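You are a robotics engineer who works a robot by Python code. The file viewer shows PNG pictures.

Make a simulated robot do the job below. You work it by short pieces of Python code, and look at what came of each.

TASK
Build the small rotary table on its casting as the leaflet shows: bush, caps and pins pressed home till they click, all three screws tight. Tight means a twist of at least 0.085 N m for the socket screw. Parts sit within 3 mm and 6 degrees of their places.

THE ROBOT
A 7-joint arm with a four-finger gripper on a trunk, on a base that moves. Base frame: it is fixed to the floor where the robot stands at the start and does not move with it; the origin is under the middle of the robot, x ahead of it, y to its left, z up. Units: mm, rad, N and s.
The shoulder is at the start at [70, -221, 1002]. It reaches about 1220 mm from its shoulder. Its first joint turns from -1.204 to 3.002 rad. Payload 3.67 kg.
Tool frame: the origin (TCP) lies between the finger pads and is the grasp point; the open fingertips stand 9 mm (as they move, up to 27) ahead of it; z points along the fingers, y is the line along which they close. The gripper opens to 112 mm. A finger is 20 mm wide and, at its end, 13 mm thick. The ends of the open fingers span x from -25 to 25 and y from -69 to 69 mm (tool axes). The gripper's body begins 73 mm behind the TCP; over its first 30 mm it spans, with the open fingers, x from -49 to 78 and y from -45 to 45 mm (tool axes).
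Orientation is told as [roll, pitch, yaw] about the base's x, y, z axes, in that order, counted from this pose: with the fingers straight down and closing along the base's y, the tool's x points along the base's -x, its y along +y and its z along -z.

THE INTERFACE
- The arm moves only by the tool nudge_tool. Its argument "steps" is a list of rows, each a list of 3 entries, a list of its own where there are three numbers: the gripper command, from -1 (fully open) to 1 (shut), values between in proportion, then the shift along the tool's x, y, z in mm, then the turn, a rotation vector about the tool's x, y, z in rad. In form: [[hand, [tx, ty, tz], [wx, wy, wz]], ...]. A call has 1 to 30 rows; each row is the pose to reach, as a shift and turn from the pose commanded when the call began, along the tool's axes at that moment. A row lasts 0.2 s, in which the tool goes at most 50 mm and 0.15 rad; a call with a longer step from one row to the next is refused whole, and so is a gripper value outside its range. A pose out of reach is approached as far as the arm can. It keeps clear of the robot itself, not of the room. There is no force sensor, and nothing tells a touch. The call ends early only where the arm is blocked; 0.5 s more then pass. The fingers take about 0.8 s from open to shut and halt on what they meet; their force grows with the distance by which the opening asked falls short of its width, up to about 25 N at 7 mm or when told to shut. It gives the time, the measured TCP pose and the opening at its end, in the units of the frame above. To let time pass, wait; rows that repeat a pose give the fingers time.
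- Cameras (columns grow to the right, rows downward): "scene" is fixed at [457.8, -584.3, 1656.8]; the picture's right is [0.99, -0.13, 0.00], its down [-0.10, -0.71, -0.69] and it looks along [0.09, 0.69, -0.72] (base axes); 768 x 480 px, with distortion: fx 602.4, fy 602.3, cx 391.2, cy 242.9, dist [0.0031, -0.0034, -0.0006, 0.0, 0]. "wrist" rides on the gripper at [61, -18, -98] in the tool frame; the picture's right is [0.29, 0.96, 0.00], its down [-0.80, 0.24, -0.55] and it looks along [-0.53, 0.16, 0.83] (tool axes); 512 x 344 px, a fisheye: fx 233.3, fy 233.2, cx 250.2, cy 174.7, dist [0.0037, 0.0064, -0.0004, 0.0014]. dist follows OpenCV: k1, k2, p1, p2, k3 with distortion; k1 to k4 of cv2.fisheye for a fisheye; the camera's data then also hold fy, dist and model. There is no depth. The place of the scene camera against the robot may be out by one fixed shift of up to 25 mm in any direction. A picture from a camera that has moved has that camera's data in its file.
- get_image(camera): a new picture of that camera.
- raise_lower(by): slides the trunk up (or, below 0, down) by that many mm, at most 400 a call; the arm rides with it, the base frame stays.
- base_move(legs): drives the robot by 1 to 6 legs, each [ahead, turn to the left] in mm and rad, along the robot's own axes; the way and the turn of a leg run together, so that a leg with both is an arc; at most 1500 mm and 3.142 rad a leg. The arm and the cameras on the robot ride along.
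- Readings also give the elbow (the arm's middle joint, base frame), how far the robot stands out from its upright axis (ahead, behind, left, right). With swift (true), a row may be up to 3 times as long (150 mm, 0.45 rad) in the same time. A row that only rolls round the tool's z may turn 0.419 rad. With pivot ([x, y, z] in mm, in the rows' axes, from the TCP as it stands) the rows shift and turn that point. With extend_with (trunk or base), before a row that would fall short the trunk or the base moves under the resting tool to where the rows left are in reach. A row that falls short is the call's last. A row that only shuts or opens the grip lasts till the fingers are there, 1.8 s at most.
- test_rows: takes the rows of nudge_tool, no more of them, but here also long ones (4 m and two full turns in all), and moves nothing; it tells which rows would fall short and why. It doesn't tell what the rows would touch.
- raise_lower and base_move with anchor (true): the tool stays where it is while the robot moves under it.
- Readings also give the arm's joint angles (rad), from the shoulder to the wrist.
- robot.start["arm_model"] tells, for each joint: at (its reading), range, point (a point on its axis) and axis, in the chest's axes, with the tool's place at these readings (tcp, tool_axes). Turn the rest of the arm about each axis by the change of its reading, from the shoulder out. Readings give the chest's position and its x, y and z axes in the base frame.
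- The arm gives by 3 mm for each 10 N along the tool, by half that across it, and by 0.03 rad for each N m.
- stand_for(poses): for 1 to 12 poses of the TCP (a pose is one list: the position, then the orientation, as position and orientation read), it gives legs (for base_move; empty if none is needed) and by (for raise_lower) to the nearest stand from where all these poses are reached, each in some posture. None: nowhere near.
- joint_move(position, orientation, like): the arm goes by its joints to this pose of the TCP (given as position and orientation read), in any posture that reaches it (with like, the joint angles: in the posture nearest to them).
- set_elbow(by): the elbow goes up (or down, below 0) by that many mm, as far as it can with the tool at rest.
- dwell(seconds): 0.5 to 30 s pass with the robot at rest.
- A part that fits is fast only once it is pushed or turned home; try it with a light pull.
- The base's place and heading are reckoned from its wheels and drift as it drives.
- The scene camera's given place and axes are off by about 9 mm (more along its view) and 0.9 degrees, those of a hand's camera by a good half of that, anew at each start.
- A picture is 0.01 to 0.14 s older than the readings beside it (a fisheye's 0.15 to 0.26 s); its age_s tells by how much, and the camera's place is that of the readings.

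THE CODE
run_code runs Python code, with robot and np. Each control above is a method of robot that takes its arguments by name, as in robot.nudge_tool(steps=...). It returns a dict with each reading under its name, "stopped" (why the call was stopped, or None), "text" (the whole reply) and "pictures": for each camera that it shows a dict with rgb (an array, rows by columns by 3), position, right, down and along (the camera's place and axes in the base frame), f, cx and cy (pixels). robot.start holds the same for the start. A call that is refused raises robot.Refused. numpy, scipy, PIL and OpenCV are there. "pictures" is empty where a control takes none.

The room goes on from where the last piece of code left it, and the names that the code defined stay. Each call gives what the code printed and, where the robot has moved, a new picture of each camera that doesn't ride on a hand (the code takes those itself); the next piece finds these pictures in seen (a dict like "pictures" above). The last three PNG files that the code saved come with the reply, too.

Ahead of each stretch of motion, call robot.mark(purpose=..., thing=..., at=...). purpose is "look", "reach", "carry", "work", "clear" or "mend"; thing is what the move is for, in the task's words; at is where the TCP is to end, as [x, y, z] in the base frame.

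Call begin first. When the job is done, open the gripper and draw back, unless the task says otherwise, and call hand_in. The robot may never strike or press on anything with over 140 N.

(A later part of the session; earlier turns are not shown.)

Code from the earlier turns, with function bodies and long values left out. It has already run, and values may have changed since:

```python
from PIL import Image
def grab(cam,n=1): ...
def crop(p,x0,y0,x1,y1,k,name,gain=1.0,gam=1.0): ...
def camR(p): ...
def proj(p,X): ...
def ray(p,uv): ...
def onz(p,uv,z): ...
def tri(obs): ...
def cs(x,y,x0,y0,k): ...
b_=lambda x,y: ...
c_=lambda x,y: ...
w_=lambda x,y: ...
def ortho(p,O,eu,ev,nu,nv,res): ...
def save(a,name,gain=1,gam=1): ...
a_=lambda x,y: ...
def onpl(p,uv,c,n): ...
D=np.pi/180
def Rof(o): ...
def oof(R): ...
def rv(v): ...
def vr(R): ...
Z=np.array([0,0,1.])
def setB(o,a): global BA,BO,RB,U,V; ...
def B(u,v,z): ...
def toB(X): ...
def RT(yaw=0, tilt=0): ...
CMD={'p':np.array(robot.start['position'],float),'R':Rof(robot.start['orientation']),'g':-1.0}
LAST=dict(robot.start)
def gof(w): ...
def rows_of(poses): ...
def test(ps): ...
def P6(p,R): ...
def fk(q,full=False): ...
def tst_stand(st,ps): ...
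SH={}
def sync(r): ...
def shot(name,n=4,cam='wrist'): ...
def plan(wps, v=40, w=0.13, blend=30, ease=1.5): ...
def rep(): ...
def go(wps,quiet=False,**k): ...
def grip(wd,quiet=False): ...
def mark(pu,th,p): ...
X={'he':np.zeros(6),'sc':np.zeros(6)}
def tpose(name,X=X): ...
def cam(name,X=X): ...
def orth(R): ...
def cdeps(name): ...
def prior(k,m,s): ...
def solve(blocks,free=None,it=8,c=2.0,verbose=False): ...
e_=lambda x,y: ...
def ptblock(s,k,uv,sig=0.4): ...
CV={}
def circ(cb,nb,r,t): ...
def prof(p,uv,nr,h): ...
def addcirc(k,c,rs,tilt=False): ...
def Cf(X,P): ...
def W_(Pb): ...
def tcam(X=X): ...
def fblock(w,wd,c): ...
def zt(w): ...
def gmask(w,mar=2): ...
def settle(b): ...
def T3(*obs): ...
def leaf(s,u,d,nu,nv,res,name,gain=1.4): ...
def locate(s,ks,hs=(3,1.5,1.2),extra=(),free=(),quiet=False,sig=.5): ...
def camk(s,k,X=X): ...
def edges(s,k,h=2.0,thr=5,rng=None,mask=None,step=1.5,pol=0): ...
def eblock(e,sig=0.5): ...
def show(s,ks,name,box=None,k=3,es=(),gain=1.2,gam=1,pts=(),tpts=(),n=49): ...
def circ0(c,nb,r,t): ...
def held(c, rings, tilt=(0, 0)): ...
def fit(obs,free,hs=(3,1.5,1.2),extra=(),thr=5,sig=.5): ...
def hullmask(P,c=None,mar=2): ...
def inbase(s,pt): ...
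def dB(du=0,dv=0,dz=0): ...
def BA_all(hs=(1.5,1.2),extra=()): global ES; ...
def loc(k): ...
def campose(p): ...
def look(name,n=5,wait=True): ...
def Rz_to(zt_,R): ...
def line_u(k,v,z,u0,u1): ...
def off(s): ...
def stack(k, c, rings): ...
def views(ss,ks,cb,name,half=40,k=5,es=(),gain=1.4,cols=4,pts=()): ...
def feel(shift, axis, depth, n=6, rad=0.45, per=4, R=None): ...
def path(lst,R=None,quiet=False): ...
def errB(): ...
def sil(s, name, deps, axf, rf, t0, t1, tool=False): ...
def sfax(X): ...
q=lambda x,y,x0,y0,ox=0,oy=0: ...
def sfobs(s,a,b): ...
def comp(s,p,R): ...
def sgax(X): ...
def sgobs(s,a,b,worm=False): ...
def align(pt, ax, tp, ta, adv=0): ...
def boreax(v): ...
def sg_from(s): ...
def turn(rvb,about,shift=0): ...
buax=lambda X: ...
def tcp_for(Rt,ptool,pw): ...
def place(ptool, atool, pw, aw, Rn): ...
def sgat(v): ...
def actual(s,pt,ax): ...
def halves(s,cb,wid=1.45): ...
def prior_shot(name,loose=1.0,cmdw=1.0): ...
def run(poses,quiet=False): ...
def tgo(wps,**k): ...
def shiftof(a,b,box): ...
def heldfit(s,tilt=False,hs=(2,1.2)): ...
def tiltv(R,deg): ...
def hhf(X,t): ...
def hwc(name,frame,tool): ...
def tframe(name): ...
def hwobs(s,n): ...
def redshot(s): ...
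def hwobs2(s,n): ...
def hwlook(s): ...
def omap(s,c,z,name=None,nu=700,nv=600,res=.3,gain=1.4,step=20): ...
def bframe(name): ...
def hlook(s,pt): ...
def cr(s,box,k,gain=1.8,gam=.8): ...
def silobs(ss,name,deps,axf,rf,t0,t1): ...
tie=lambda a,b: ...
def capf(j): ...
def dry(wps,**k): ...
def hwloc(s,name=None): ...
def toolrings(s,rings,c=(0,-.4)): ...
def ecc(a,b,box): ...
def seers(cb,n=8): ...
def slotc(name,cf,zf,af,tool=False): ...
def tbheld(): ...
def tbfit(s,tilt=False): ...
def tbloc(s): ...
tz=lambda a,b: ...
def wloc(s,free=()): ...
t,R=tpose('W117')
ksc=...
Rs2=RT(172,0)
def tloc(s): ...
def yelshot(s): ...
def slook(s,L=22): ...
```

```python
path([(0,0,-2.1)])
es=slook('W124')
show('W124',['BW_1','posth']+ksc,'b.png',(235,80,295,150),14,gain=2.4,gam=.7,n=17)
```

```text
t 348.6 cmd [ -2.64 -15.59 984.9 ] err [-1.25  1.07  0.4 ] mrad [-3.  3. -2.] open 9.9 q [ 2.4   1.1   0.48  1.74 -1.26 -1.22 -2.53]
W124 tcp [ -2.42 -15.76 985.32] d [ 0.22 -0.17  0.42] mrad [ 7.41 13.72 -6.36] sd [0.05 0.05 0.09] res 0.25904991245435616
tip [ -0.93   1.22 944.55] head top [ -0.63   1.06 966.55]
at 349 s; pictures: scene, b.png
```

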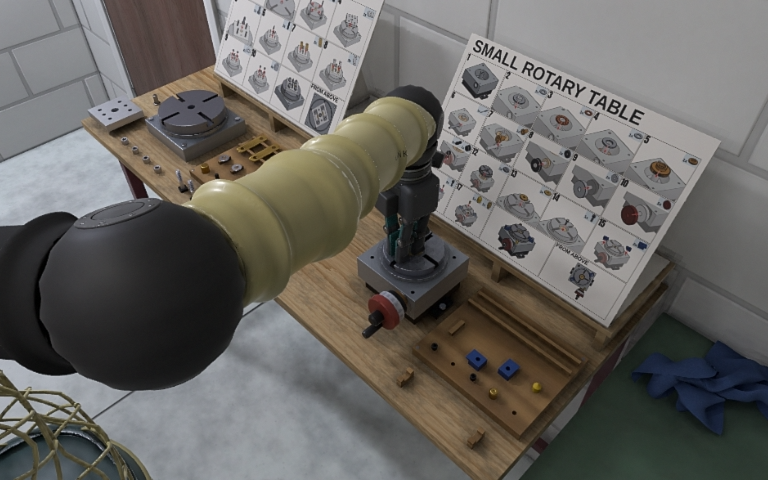

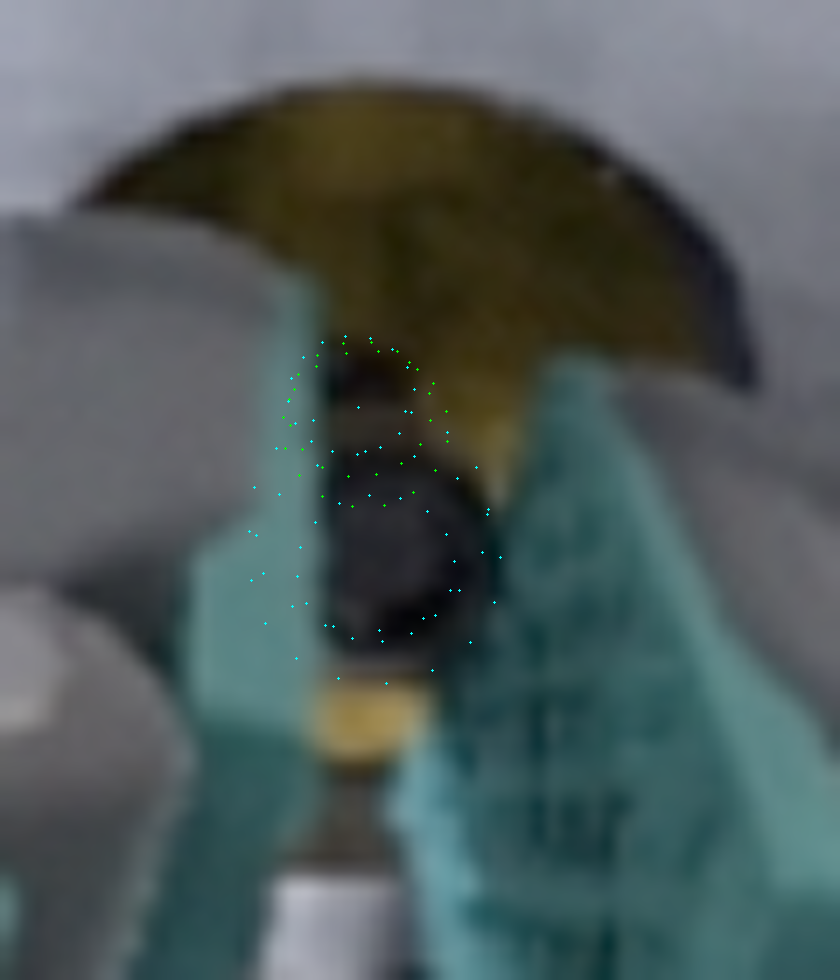

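```python
mark('clear','socket screw',CMD['p']+Z*1)
run([(dB(0,0,1.2),Rs2,gof(30))],True)
look('W125');SH['W125']['prior']=prior_shot('W125',loose=2);ksc_=ksc;es=tloc('W125');SH['W125']['hmask']=SH['W125']['mask']
S125=shot('S125',10,'scene')
kcs=stack('CS',(-.7,1.4),[(4.7,960),(2.9,960),(4.7,954.5)])
Image.fromarray(np.hstack([show('W125',[],None,(225,80,295,160),11,gain=2.6,gam=.7,n=17),show('W125',kcs+['BW_1'],None,(225,80,295,160),11,gain=2.6,gam=.7,n=17)])).save('b.png')
show('S125',['TB_1']+kcs,'a.png',(390,225,440,275),16,gain=1.8,gam=.8,n=17)
```

```text
W125 tcp [ -2.78 -15.98 986.34] d [-0.14 -0.38  0.24] mrad [ 6.18 14.84 -3.94] sd [0.05 0.05 0.07] res 0.2390767296567291
at 350 s; pictures: scene, b.png, a.png
```

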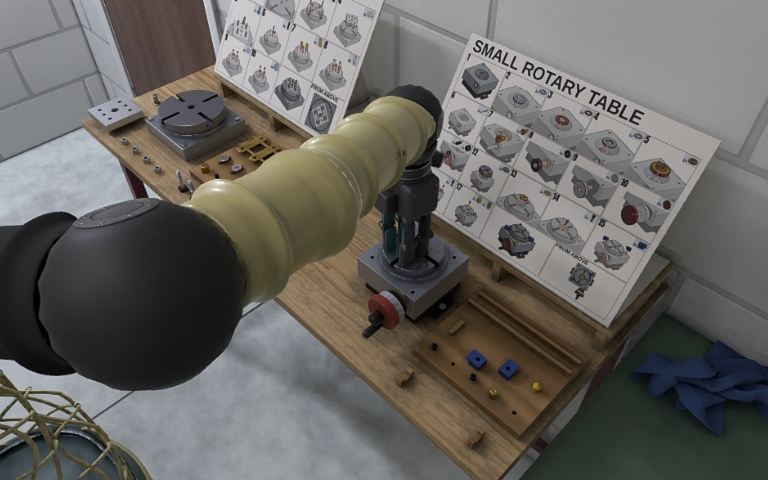

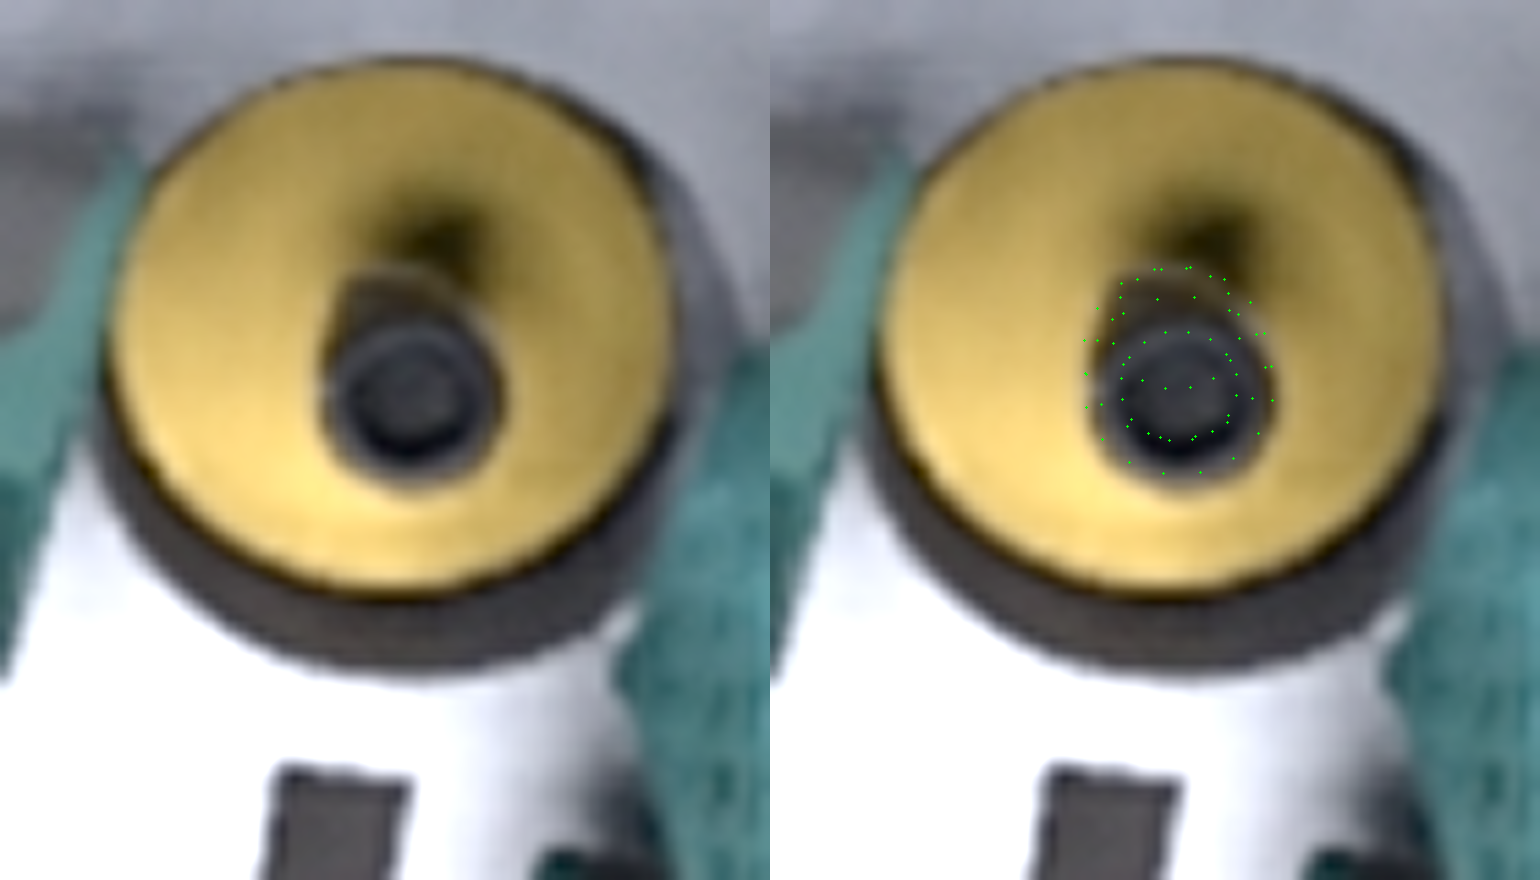

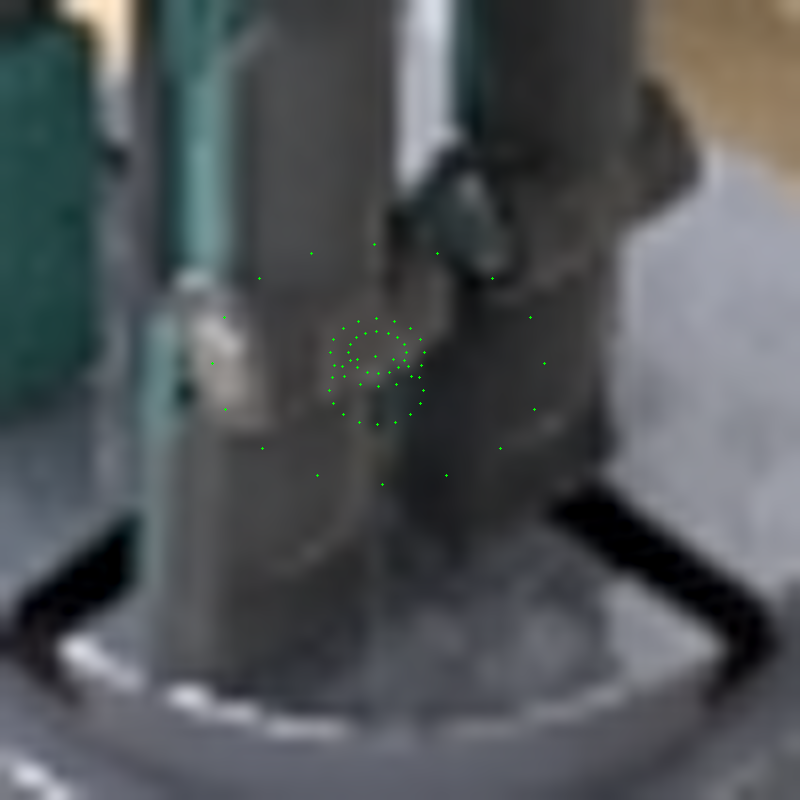

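```python
yelshot('W125')
es=fit([('W125y','BW_0',(2.9,6.6))],['BW'],hs=(2,1.2),thr=3)
X['CS']=np.array([-.7,1.4]);X['CS_0']=np.array([4.8,963]);X['CS_1']=np.array([2.9,963])
es=fit([('W125y','CS_0',(2.9,6.6))],['CS','CS_0'],hs=(2,1.2),thr=3,extra=[prior('CS',X['BW'],[.5,.01])])
print(seers([-298,20,863],12))
Image.fromarray(np.hstack([omap(s,(-285,10),862.5,nu=500,nv=700,res=.22,step=10) for s in ('S125','W71','W119')])).save('a.png')
Image.fromarray(np.hstack([omap(s,(-285,10),862.5,nu=500,nv=700,res=.22,step=10) for s in ('W77','W1','W2')])).save('b.png')
```

```text
fit res 0.111 {'BW': ([-1.3, 1.73], [0.07, 0.07])}
fit res 0.06 {'CS': ([-0.82, 1.73], [0.09, 0.01]), 'CS_0': ([4.54, 963.88], [0.12, 0.49])}
[(181, 'W72'), (207, 'W24'), (259, 'W46'), (259, 'W47'), (287, 'W45'), (305, 'W2'), (367, 'W26'), (367, 'W27'), (367, 'W28'), (370, 'W25'), (391, 'W111'), (391, 'W112')]
at 350 s; pictures: a.png, b.png
```

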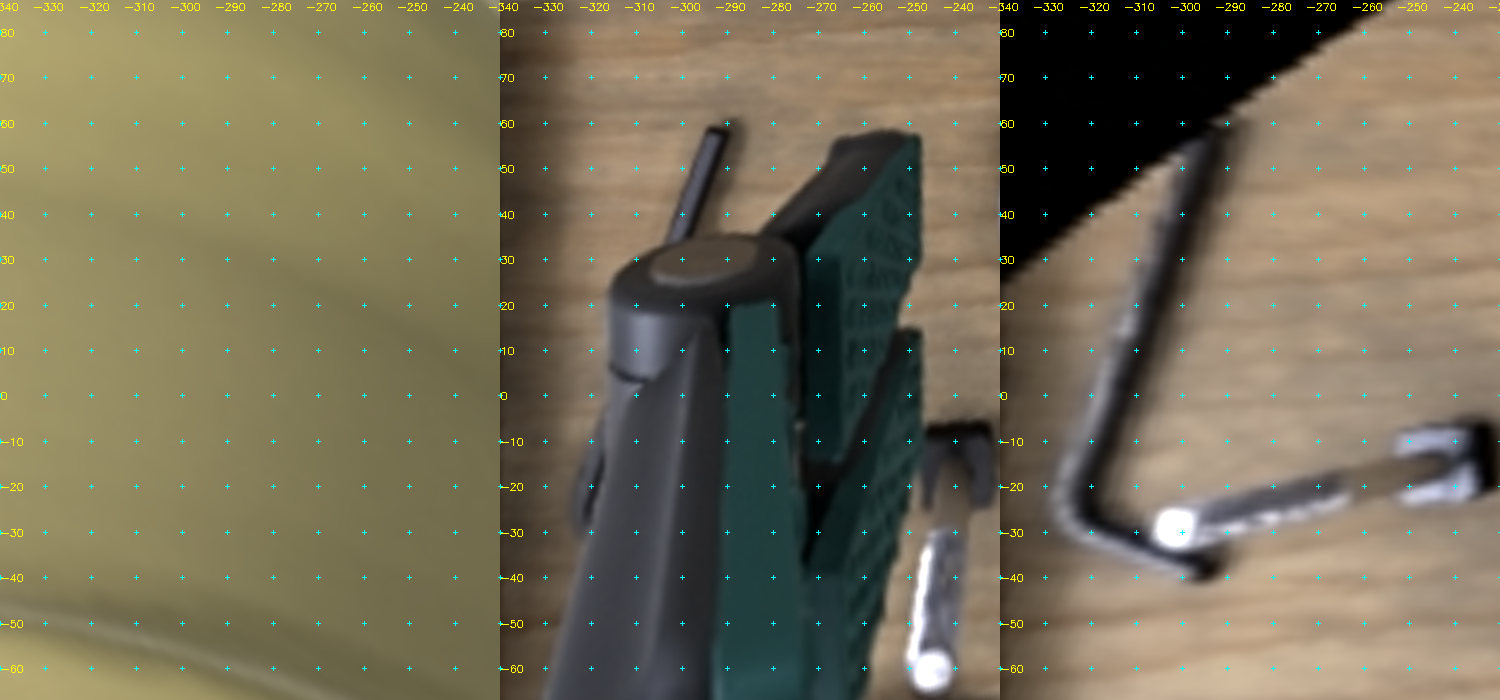

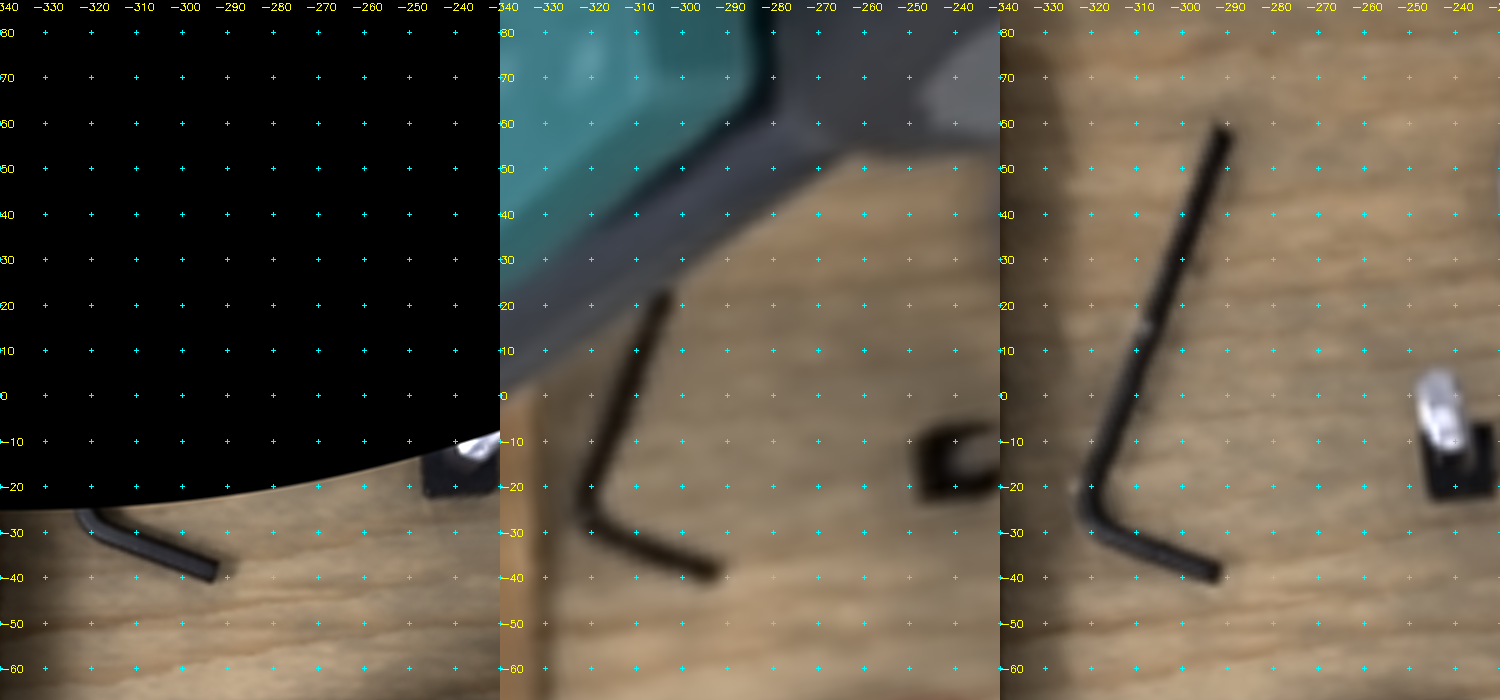

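```python
X['KY']=np.array([-322.5,-28.3,70.4,862.]);X['KYl']=np.array([92.6,32.,2.2])
def kyax(j):
    def f(X):
        q=X['KY'];a=(q[2]-90*j)*D;return W_([q[0],q[1],q[3]]),RB@np.array([np.cos(a),np.sin(a),0])
    return f
SS=['W72','W24','W46','W2','W1','W77','W111','S101']
ob=[]
for s in SS:
    SH[s].pop('hmask',None)
    ob+=[(s,k) for k in sil(s,'kyL',['KY','KYl'],kyax(0),lambda X:X['KYl'][2],10,90)+sil(s,'kyS',['KY','KYl'],kyax(1),lambda X:X['KYl'][2],9,30)]
es=fit(ob,['KY','KYl'],hs=(2,1.2),thr=5,extra=[prior('KYl',X['KYl'],[.1,.1,1]),prior('KY',X['KY'],[5,5,5,.3])])
X['OT']=np.array([-339.,874.7,0]);CV['ot']=(['OT'],lambda X,t:W_(np.stack([X['OT'][0]+X['OT'][2]/1000*(-80+140*t),-80+140*t,X['OT'][1]+0*t],1)),False)
es+=fit([(s,'ot') for s in ['W71','W72','W77','W1','W111','W119','S101','W24','W46']],['OT'],hs=(3,1.5),thr=3,extra=[prior('OT',X['OT'],[5,.3,10])])
pts=[kyax(0)(X)[0]+kyax(0)(X)[1]*92.6,kyax(0)(X)[0],kyax(1)(X)[0]+kyax(1)(X)[1]*32]
views(SS,['ot'],[-310,5,863],'a.png',half=64,k=3,cols=4,gain=1.6,es=es,pts=pts)
Image.fromarray(np.hstack([cr('W77',(165,0,225,35),12,2),cr('W71',(120,65,160,100),12,2)])).save('b.png')
```

```text
fit res 0.211 {'KY': ([-322.67, -28.08, 70.15, 862.1], [0.09, 0.08, 0.1, 0.07]), 'KYl': ([92.6, 32.0, 2.6], [0.1, 0.1, 0.02])}
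fit res 0.316 {'OT': ([-340.52, 875.69, 10.92], [0.1, 0.11, 1.08])}
at 350 s; pictures: a.png, b.png
```

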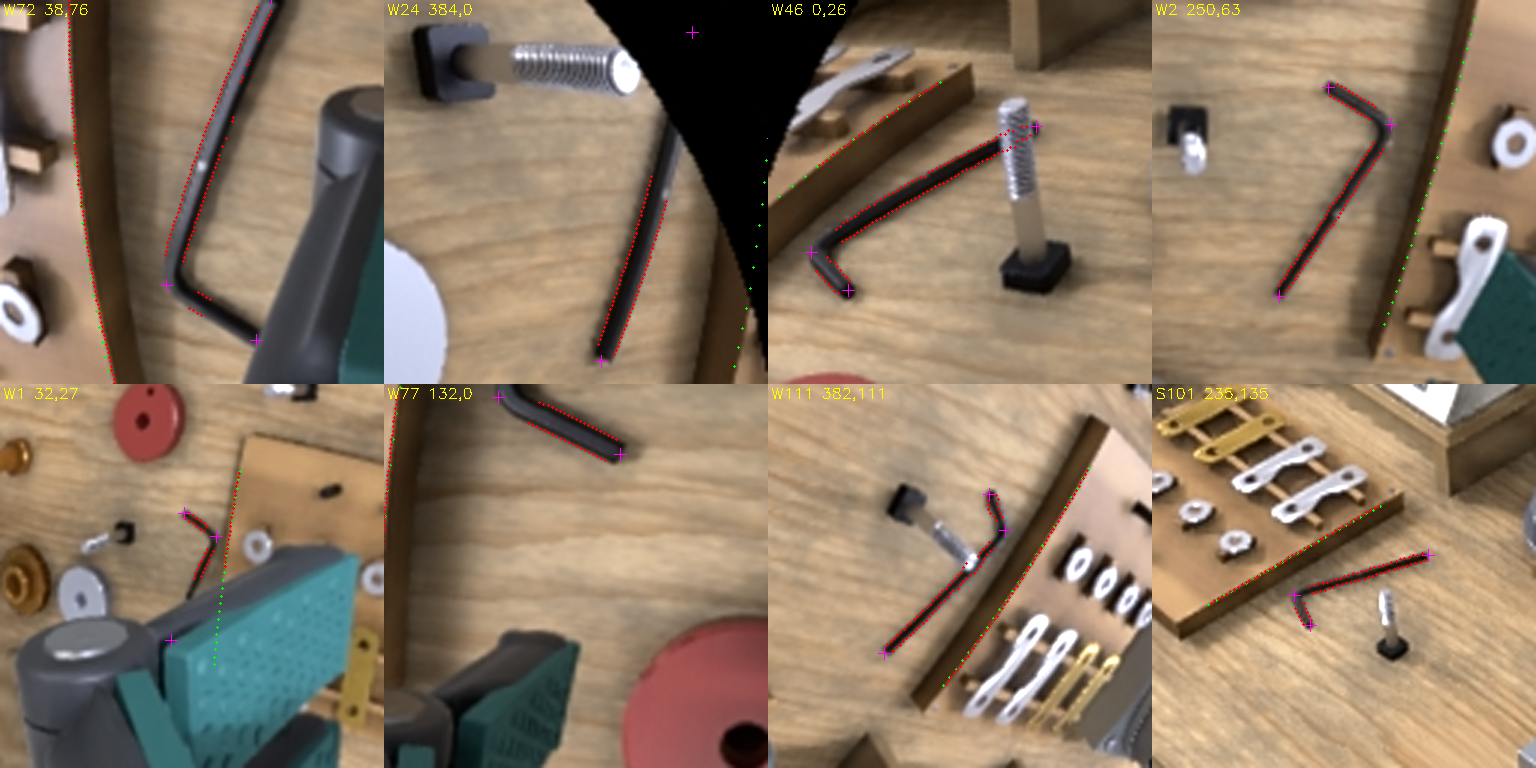

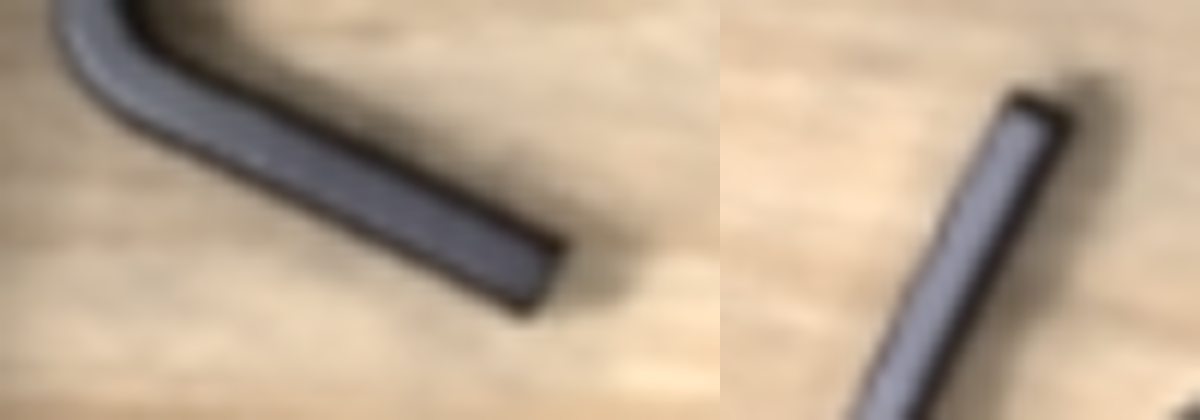

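```python
Rk=RT(-19.85,0);KD=37.
kc_,ke_=kyax(0)(X);pk_=kc_+ke_*KD;pk_[2]=0;pk_=pk_+Rk@np.array([0,.4,0])+RB@np.array([.8,-1.,0])
mark('reach','hex key',pk_+Z*885)
tgo([(B(-8,-16,1015),RT(160),12,25),(B(-130,-10,1020),RT(80),12),(pk_+Z*985+U*15,RT(-10),12),(pk_+Z*945,Rk,12,25),(pk_+Z*908,Rk,12,14)],v=40,w=.145,blend=25,ease=2.5)
W126=look('W126')
def keyobs(s):
    return [(s,k) for k in sil(s,'kyL',['KY','KYl'],kyax(0),lambda X:X['KYl'][2],9,90)+sil(s,'kyS',['KY','KYl'],kyax(1),lambda X:X['KYl'][2],9,30)]
ob=keyobs('W126');es=locate('W126',[o[1] for o in ob]+['ot'])
t,R=tpose('W126');print('key pt in tool',R.T@(kc_+ke_*KD-t),'dir',R.T@ke_)
show('W126',[o[1] for o in ob]+['ot'],'a.png',k=3,es=es,gain=1.4)
S126=shot('S126',10,'scene');show('S126',['TB_1']+kcs,'b.png',(390,225,440,275),16,gain=1.8,gam=.8,n=17)
```

```text
Traceback (most recent call last):
  File "code178", line 4, in <module>
    tgo([(B(-8,-16,1015),RT(160),12,25),(B(-130,-10,1020),RT(80),12),(pk_+Z*985+U*15,RT(-10),12),(pk_+Z*945,Rk,12,25),(pk_+Z*908,Rk,12,14)],v=40,w=.145,blend=25,ease=2.5)
    ~~~^^^^^^^^^^^^^^^^^^^^^^^^^^^^^^^^^^^^^^^^^^^^^^^^^^^^^^^^^^^^^^^^^^^^^^^^^^^^^^^^^^^^^^^^^^^^^^^^^^^^^^^^^^^^^^^^^^^^^^^^^^^^^^^^^^^^^^^^^^^^^^^^^^^^^^^^^^^^^^^^^^^
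  File "code88", line 15, in tgo
    if 'every row is in reach' not in t: raise RuntimeError(t)
                                         ^^^^^^^^^^^^^^^^^^^^^
RuntimeError: would fall short: row 24, 25, 26, 27, 28, 29 (row 24: joint 7 at its end (1 is at the shoulder); short by 7.0 mm and 2.042 rad; another posture of the arm reaches the last pose; with extend_with the robot looks for a place from which the rows are in reach)
at 350 s; pictures: scene
```

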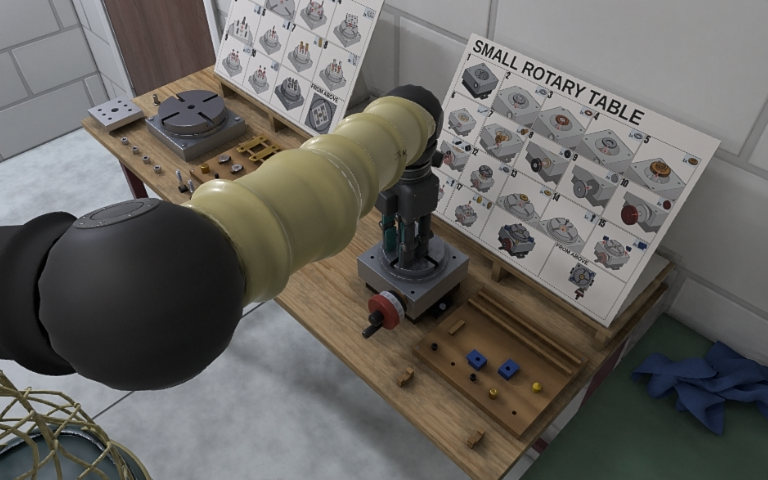

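```python
def rows_of(poses):
    out=[];last=np.zeros(3)
    for p,R,g in poses:
        w=vr(CMD['R'].T@R);n=np.linalg.norm(w)
        if n>1e-6:
            w2=w*(n-2*np.pi)/n
            if np.linalg.norm(w2-last)<np.linalg.norm(w-last): w=w2
        last=w;out.append([float(g),[float(x) for x in CMD['R'].T@(p-CMD['p'])],[float(x) for x in w]])
    return out
mark('reach','hex key',pk_+Z*885)
tgo([(B(-8,-16,1015),RT(160),12,25),(B(-130,-10,1020),RT(80),12),(pk_+Z*985+U*15,RT(-10),12),(pk_+Z*945,Rk,12,25),(pk_+Z*908,Rk,12,14)],v=40,w=.145,blend=25,ease=2.5)
W126=look('W126')
def keyobs(s):
    return [(s,k) for k in sil(s,'kyL',['KY','KYl'],kyax(0),lambda X:X['KYl'][2],9,90)+sil(s,'kyS',['KY','KYl'],kyax(1),lambda X:X['KYl'][2],9,30)]
ob=keyobs('W126');es=locate('W126',[o[1] for o in ob]+['ot'])
t,R=tpose('W126');print('key pt in tool',R.T@(kc_+ke_*KD-t),'dir',R.T@ke_)
show('W126',[o[1] for o in ob]+['ot'],'a.png',k=3,es=es,gain=1.4)
S126=shot('S126',10,'scene');show('S126',['TB_1']+kcs,'b.png',(390,225,440,275),16,gain=1.8,gam=.8,n=17)
```

```text
t 356.6 cmd [-309.69    5.85  908.  ] err [-1.84  1.83  2.3 ] mrad [-1.  1.  1.] open 11.8 q [ 2.29  0.29  0.24  1.81 -0.68 -0.62  0.95]
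W126 tcp [-311.52    6.74  910.02] d [-1.83  0.88  2.02] mrad [-0.96 -0.3  -1.63] sd [0.08 0.13 0.39 1.34 1.35 1.1 ] res 0.20141497372679346
key pt in tool [-0.5  -1.3  47.93] dir [-1.  0. -0.]
at 357 s; pictures: scene, a.png, b.png
```

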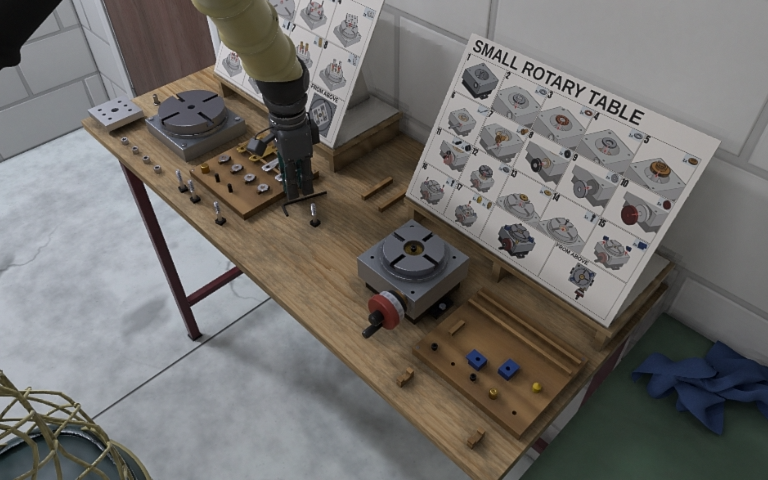

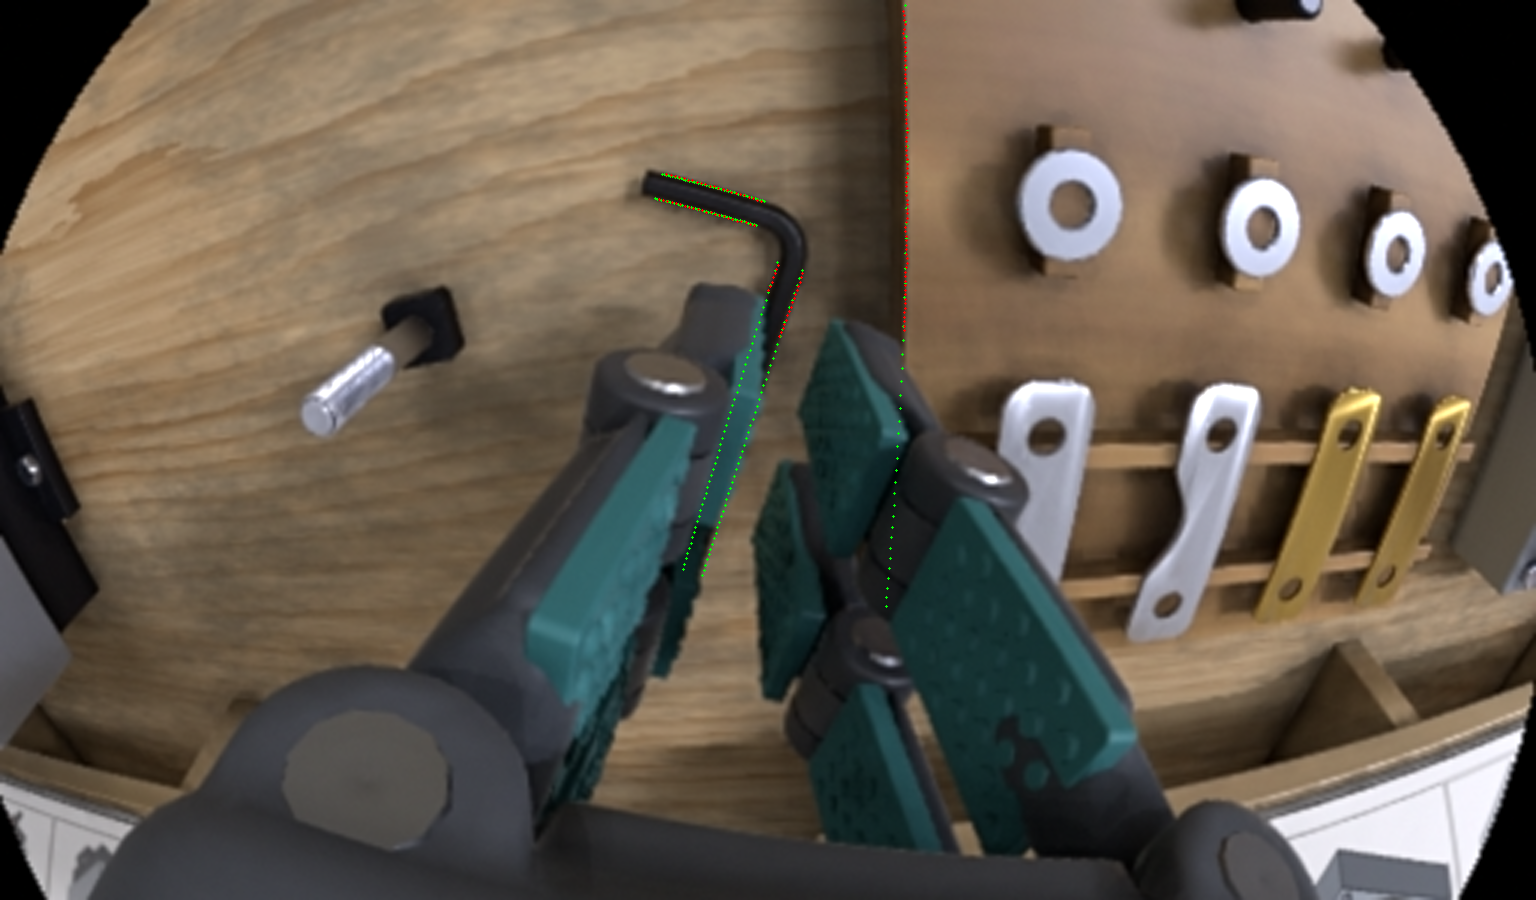

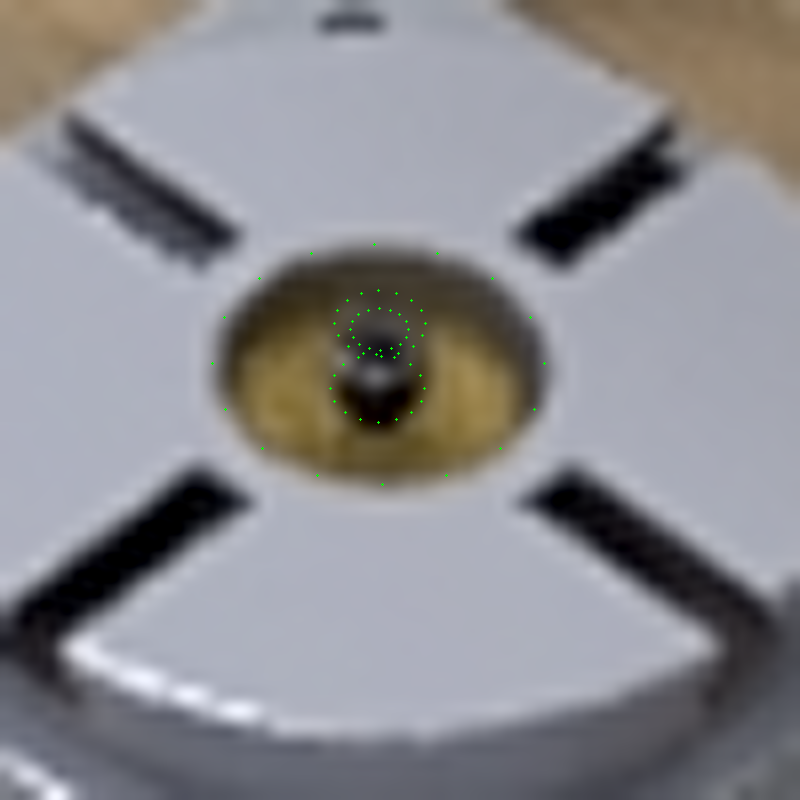

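```python
go([(dB(.3,-.1,-23.6),Rk,12,9)],ease=2)
W127=look('W127');ob=keyobs('W127');es=locate('W127',[o[1] for o in ob]+['ot'])
t,R=tpose('W127');print('key pt in tool',R.T@(kc_+ke_*KD-t))
show('W127',[o[1] for o in ob]+['ot'],'a.png',(195,45,315,175),7,es=es,gain=2,gam=.8)
```

```text
t 358.3 cmd [-309.39    5.75  884.4 ] err [-1.74  2.12  1.8 ] mrad [1. 1. 1.] open 11.8 q [ 2.26  0.28  0.23  1.8  -0.68 -0.58  0.95]
W127 tcp [-310.88    6.52  887.24] d [-1.49  0.76  2.84] mrad [-1.19 -0.14 -2.04] sd [0.06 0.13 0.35 1.34 1.35 1.06] res 0.20214060018689683
key pt in tool [-0.48 -0.63 25.15]
at 359 s; pictures: scene, a.png
```

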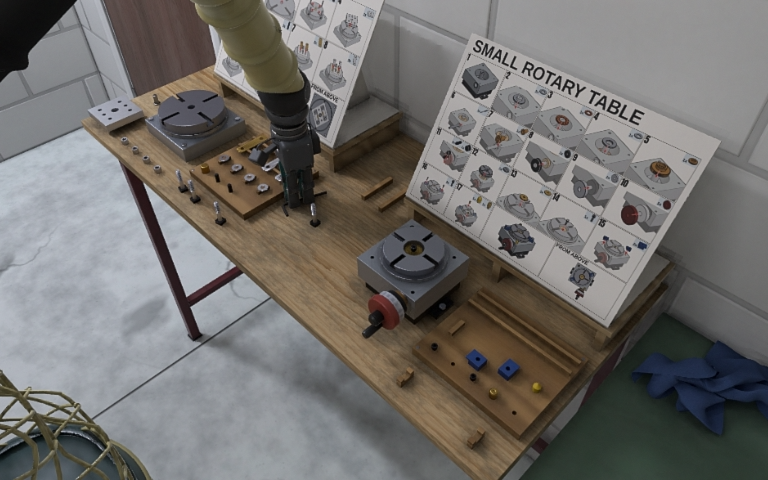

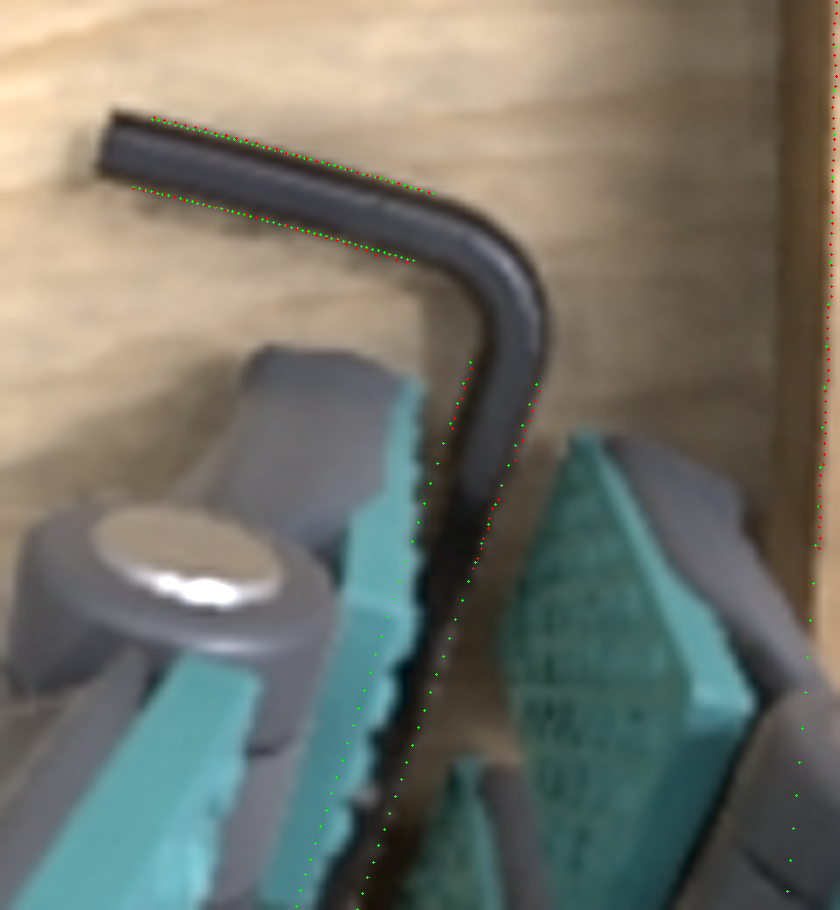

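```python
run([(dB(0,0,-2),Rk,CMD['g'])])
grip(0)
W128=look('W128');es=locate('W128',['ot'])
mark('carry','hex key',B(155.6,-97,925))
path([(0,0,3),(0,0,6),(0,0,12),(0,0,22)])
W129=look('W129')
Image.fromarray(np.hstack([cr(s,(195,45,315,175),6,2) for s in ('W128','W129')])).save('a.png')
```

```text
t 359.2 cmd [-309.39    5.75  882.4 ] err [-1.8   2.05  3.8 ] mrad [1. 1. 1.] open 11.8 q [ 2.26  0.28  0.23  1.8  -0.68 -0.58  0.95]
t 360.0 cmd [-309.39    5.75  882.4 ] err [-1.97  1.67  3.4 ] mrad [1. 1. 1.] open 6.6 q [ 2.26  0.28  0.23  1.8  -0.68 -0.58  0.95]
W128 tcp [-311.45    6.89  885.69] d [-2.07  1.14  3.29] mrad [-0.88  0.56 -1.89] sd [0.43 0.34 0.51 1.35 1.35 1.07] res 0.21729487377085768
t 361.8 cmd [-309.39    5.75  904.4 ] err [-1.37  0.32  2.5 ] mrad [ 1. -0.  3.] open 0.1 q [ 2.29  0.28  0.23  1.81 -0.67 -0.61  0.94]
at 362 s; pictures: scene, a.png
```

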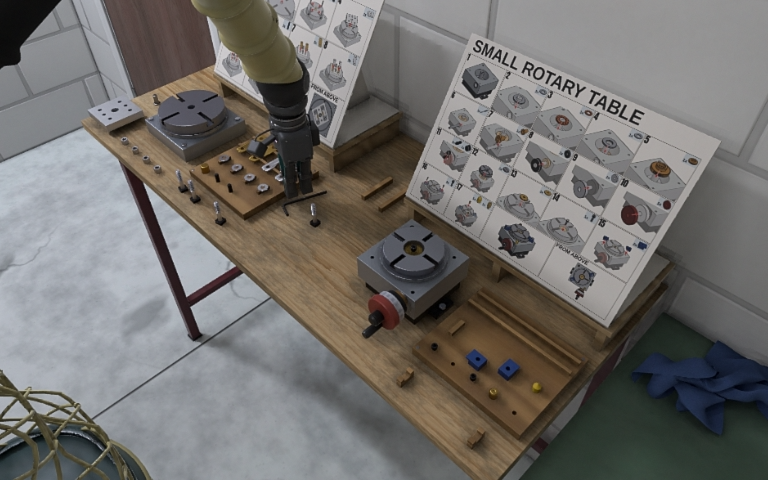

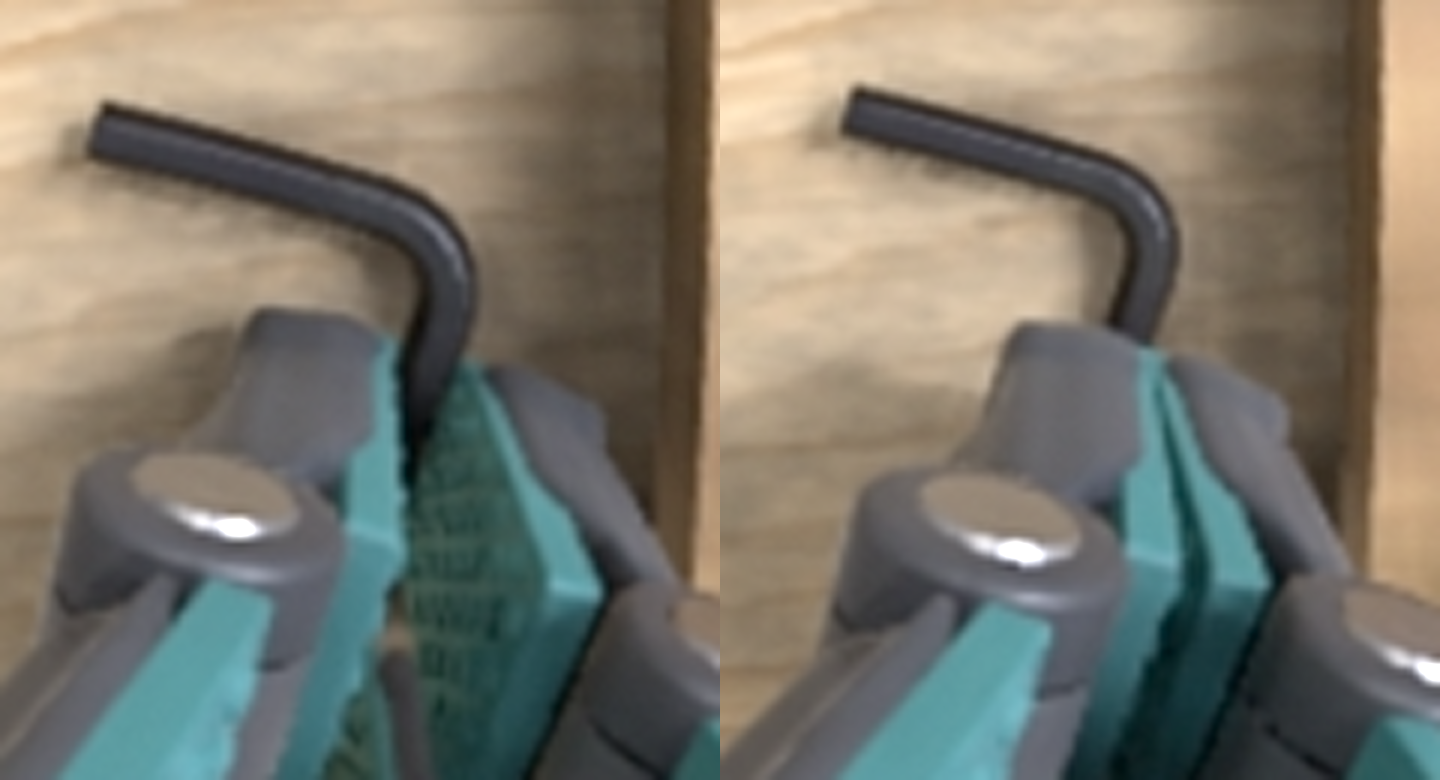

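```python
for i,(px,r) in enumerate([((1070,205),(10,5)),((1261,227),(9,4.2)),((1395,254),(9,4.2))]):
    c=toB(onz(cam('W126'),w_(*px),886.));kk=stack(f'OW{i}',c[:2],[(r[0],886.),(r[1],886.)])
    es=fit([('W126',k) for k in kk],[f'OW{i}']+kk,hs=(3,2,1.2),thr=5,extra=[tz(kk[0],kk[1]),prior(kk[0],[9,886],[3,.01])])
OWK=[f'OW{i}_{j}' for i in range(3) for j in range(2)]
SS=['W126','W127','W128','W129']
for it in range(3):
    eb=[];
    for s in SS:
        eb+=[SH[s]['prior']]+[eblock(e) for e in [edges(s,k,2.5 if it==0 else 1.2) for k in OWK+['ot']] if e]
    eb+=[tz(f'OW{i}_0',f'OW{i}_1') for i in range(3)]+[prior(f'OW{i}_0',[9,886],[3,1.5]) for i in range(3)]
    sd=solve(eb,free=['T'+s for s in SS]+OWK+[f'OW{i}' for i in range(3)],it=4)
for s in SS: print(s,toB(tpose(s)[0]),X['T'+s][:3]@RB,sd['T'+s][:3])
print([X[k] for k in OWK])
K0=X['KY'].copy()
for s in SS:
    X['KY']=K0.copy();es=fit(keyobs(s),['KY'],hs=(2,1.2),thr=4,extra=[prior('KY',K0,[5,5,5,.01])])
X['KY']=K0.copy()
```

```text
fit res 0.161 {'OW0': ([-369.19, -36.39], [0.04, 0.04]), 'OW0_0': ([10.1, 886.0], [0.04, 0.01]), 'OW0_1': ([4.69, 886.0], [0.05, 0.02])}
fit res 0.109 {'OW1': ([-413.78, -36.36], [0.06, 0.05]), 'OW1_0': ([10.06, 886.0], [0.05, 0.01]), 'OW1_1': ([4.59, 886.0], [0.07, 0.02])}
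fit res 0.131 {'OW2': ([-458.14, -36.31], [0.09, 0.08]), 'OW2_0': ([10.18, 886.0], [0.07, 0.01]), 'OW2_1': ([4.49, 886.0], [0.1, 0.02])}
W126 [-311.86    7.2   908.69] [-2.17  1.34  0.69] [0.22 0.19 0.33]
W127 [-311.12    6.78  886.42] [-1.73  1.02  2.02] [0.22 0.18 0.29]
W128 [-311.33    6.38  886.08] [-1.94  0.63  3.68] [0.22 0.18 0.28]
W129 [-310.72    6.45  905.99] [-1.33  0.7   1.59] [0.22 0.18 0.32]
[array([  9.92, 886.05]), array([  4.64, 886.05]), array([  9.93, 885.91]), array([  4.55, 885.9 ]), array([ 10.01, 886.25]), array([  4.43, 886.25])]
fit res 0.074 {'KY': ([-323.17, -27.48, 69.45, 862.1], [0.09, 0.18, 0.41, 0.01])}
fit res 0.093 {'KY': ([-323.15, -27.57, 69.34, 862.1], [0.09, 0.15, 0.35, 0.01])}
fit res 0.106 {'KY': ([-322.59, -27.86, 69.58, 862.1], [4.69, 1.75, 0.38, 0.01])}
fit res 0.11 {'KY': ([-323.22, -27.09, 70.03, 862.1], [0.12, 0.19, 0.45, 0.01])}
at 362 s; pictures: none, as the robot has not moved
```

```python
mark('mend','hex key',pk_+Z*886)
grip(11,True)
go([(B(-309.6,5.85,884.7),Rk,11,9)],ease=2)
def klook(s):
    look(s);es=locate(s,OWK+['ot'],quiet=True);t,R=tpose(s);print(s,'tcp',toB(t),'d',X['T'+s][:3]@RB,'open',LAST['opening'],'tips z',toB(t)[2]-zt(LAST['opening']))
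klook('W130')
grip(0)
klook('W131')
Image.fromarray(np.hstack([cr(s,(235,75,295,145),12,2) for s in ('W128','W131')])).save('a.png')
```

```text
t 365.0 cmd [-309.6     5.85  884.7 ] err [-0.5   2.37  1.8 ] mrad [-1.  0.  1.] open 10.6 q [ 2.26  0.28  0.23  1.8  -0.69 -0.58  0.96]
W130 tcp [-310.3     6.91  886.4 ] d [-0.7   1.06  1.7 ] open 10.6 tips z 860.2635343779646
t 366.4 cmd [-309.6     5.85  884.7 ] err [-0.04  2.14  1.3 ] mrad [-1.  0.  1.] open 6.2 q [ 2.26  0.28  0.23  1.8  -0.69 -0.58  0.96]
W131 tcp [-309.9     6.85  886.02] d [-0.3   1.    1.32] open 6.2 tips z 860.3192380502599
at 367 s; pictures: scene, a.png
```

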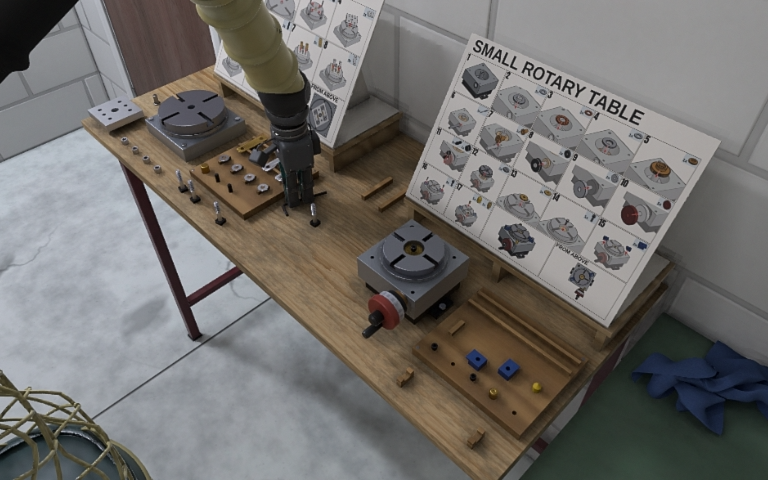

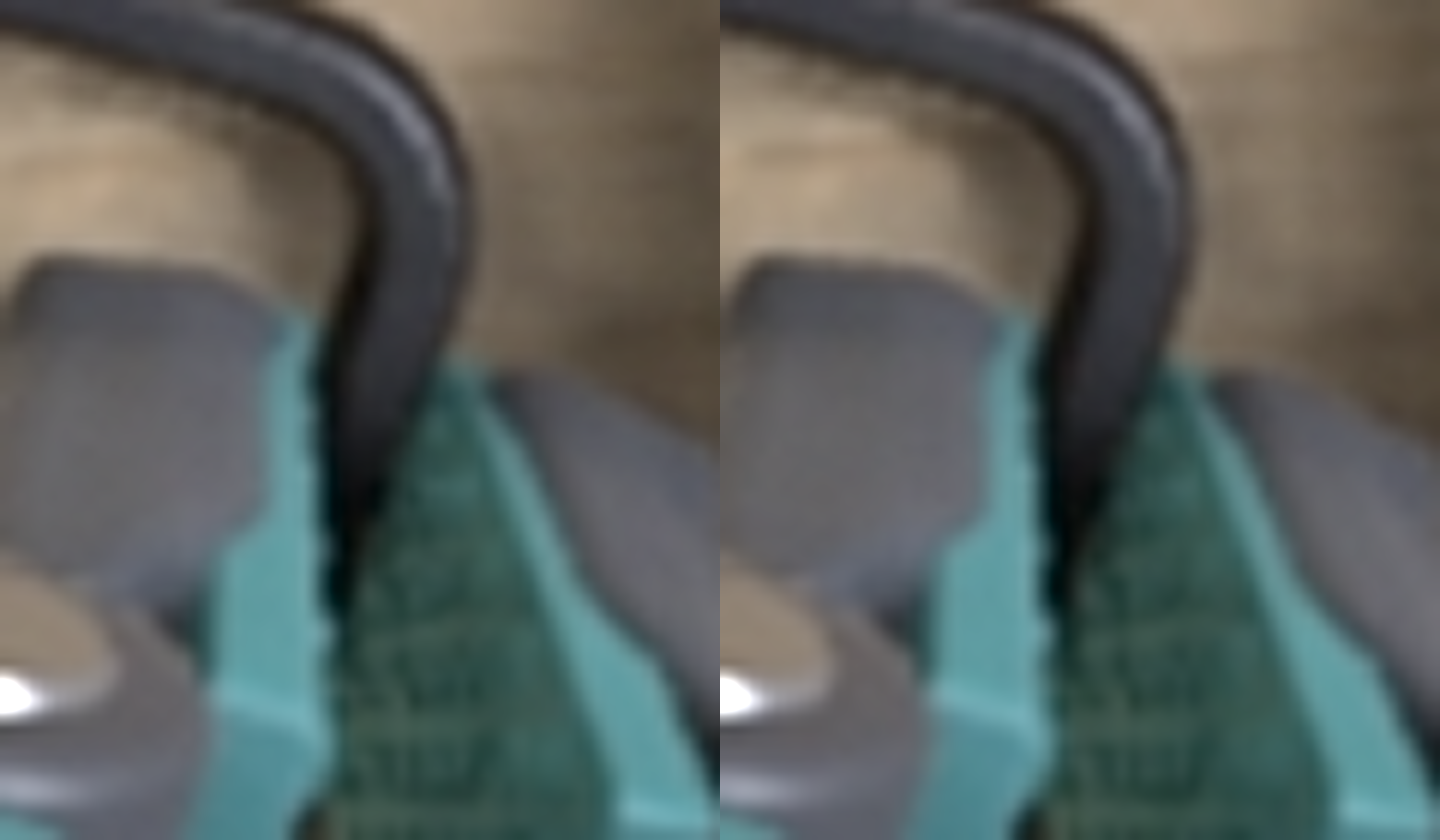

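```python
path([(0,0,.4),(0,0,1),(0,0,1.8),(0,0,2.8),(0,0,4)])
klook('W132')
Image.fromarray(np.hstack([cr(s,(195,45,315,175),6,2) for s in ('W131','W132')])).save('a.png')
```

```text
t 368.1 cmd [-309.6     5.85  888.7 ] err [-0.84  0.48  0.1 ] mrad [0. 1. 2.] open 6.2 q [ 2.26  0.28  0.23  1.81 -0.68 -0.59  0.96]
W132 tcp [-310.7     7.04  888.96] d [-1.1   1.19  0.26] open 6.2 tips z 863.2597866452362
at 369 s; pictures: scene, a.png
```

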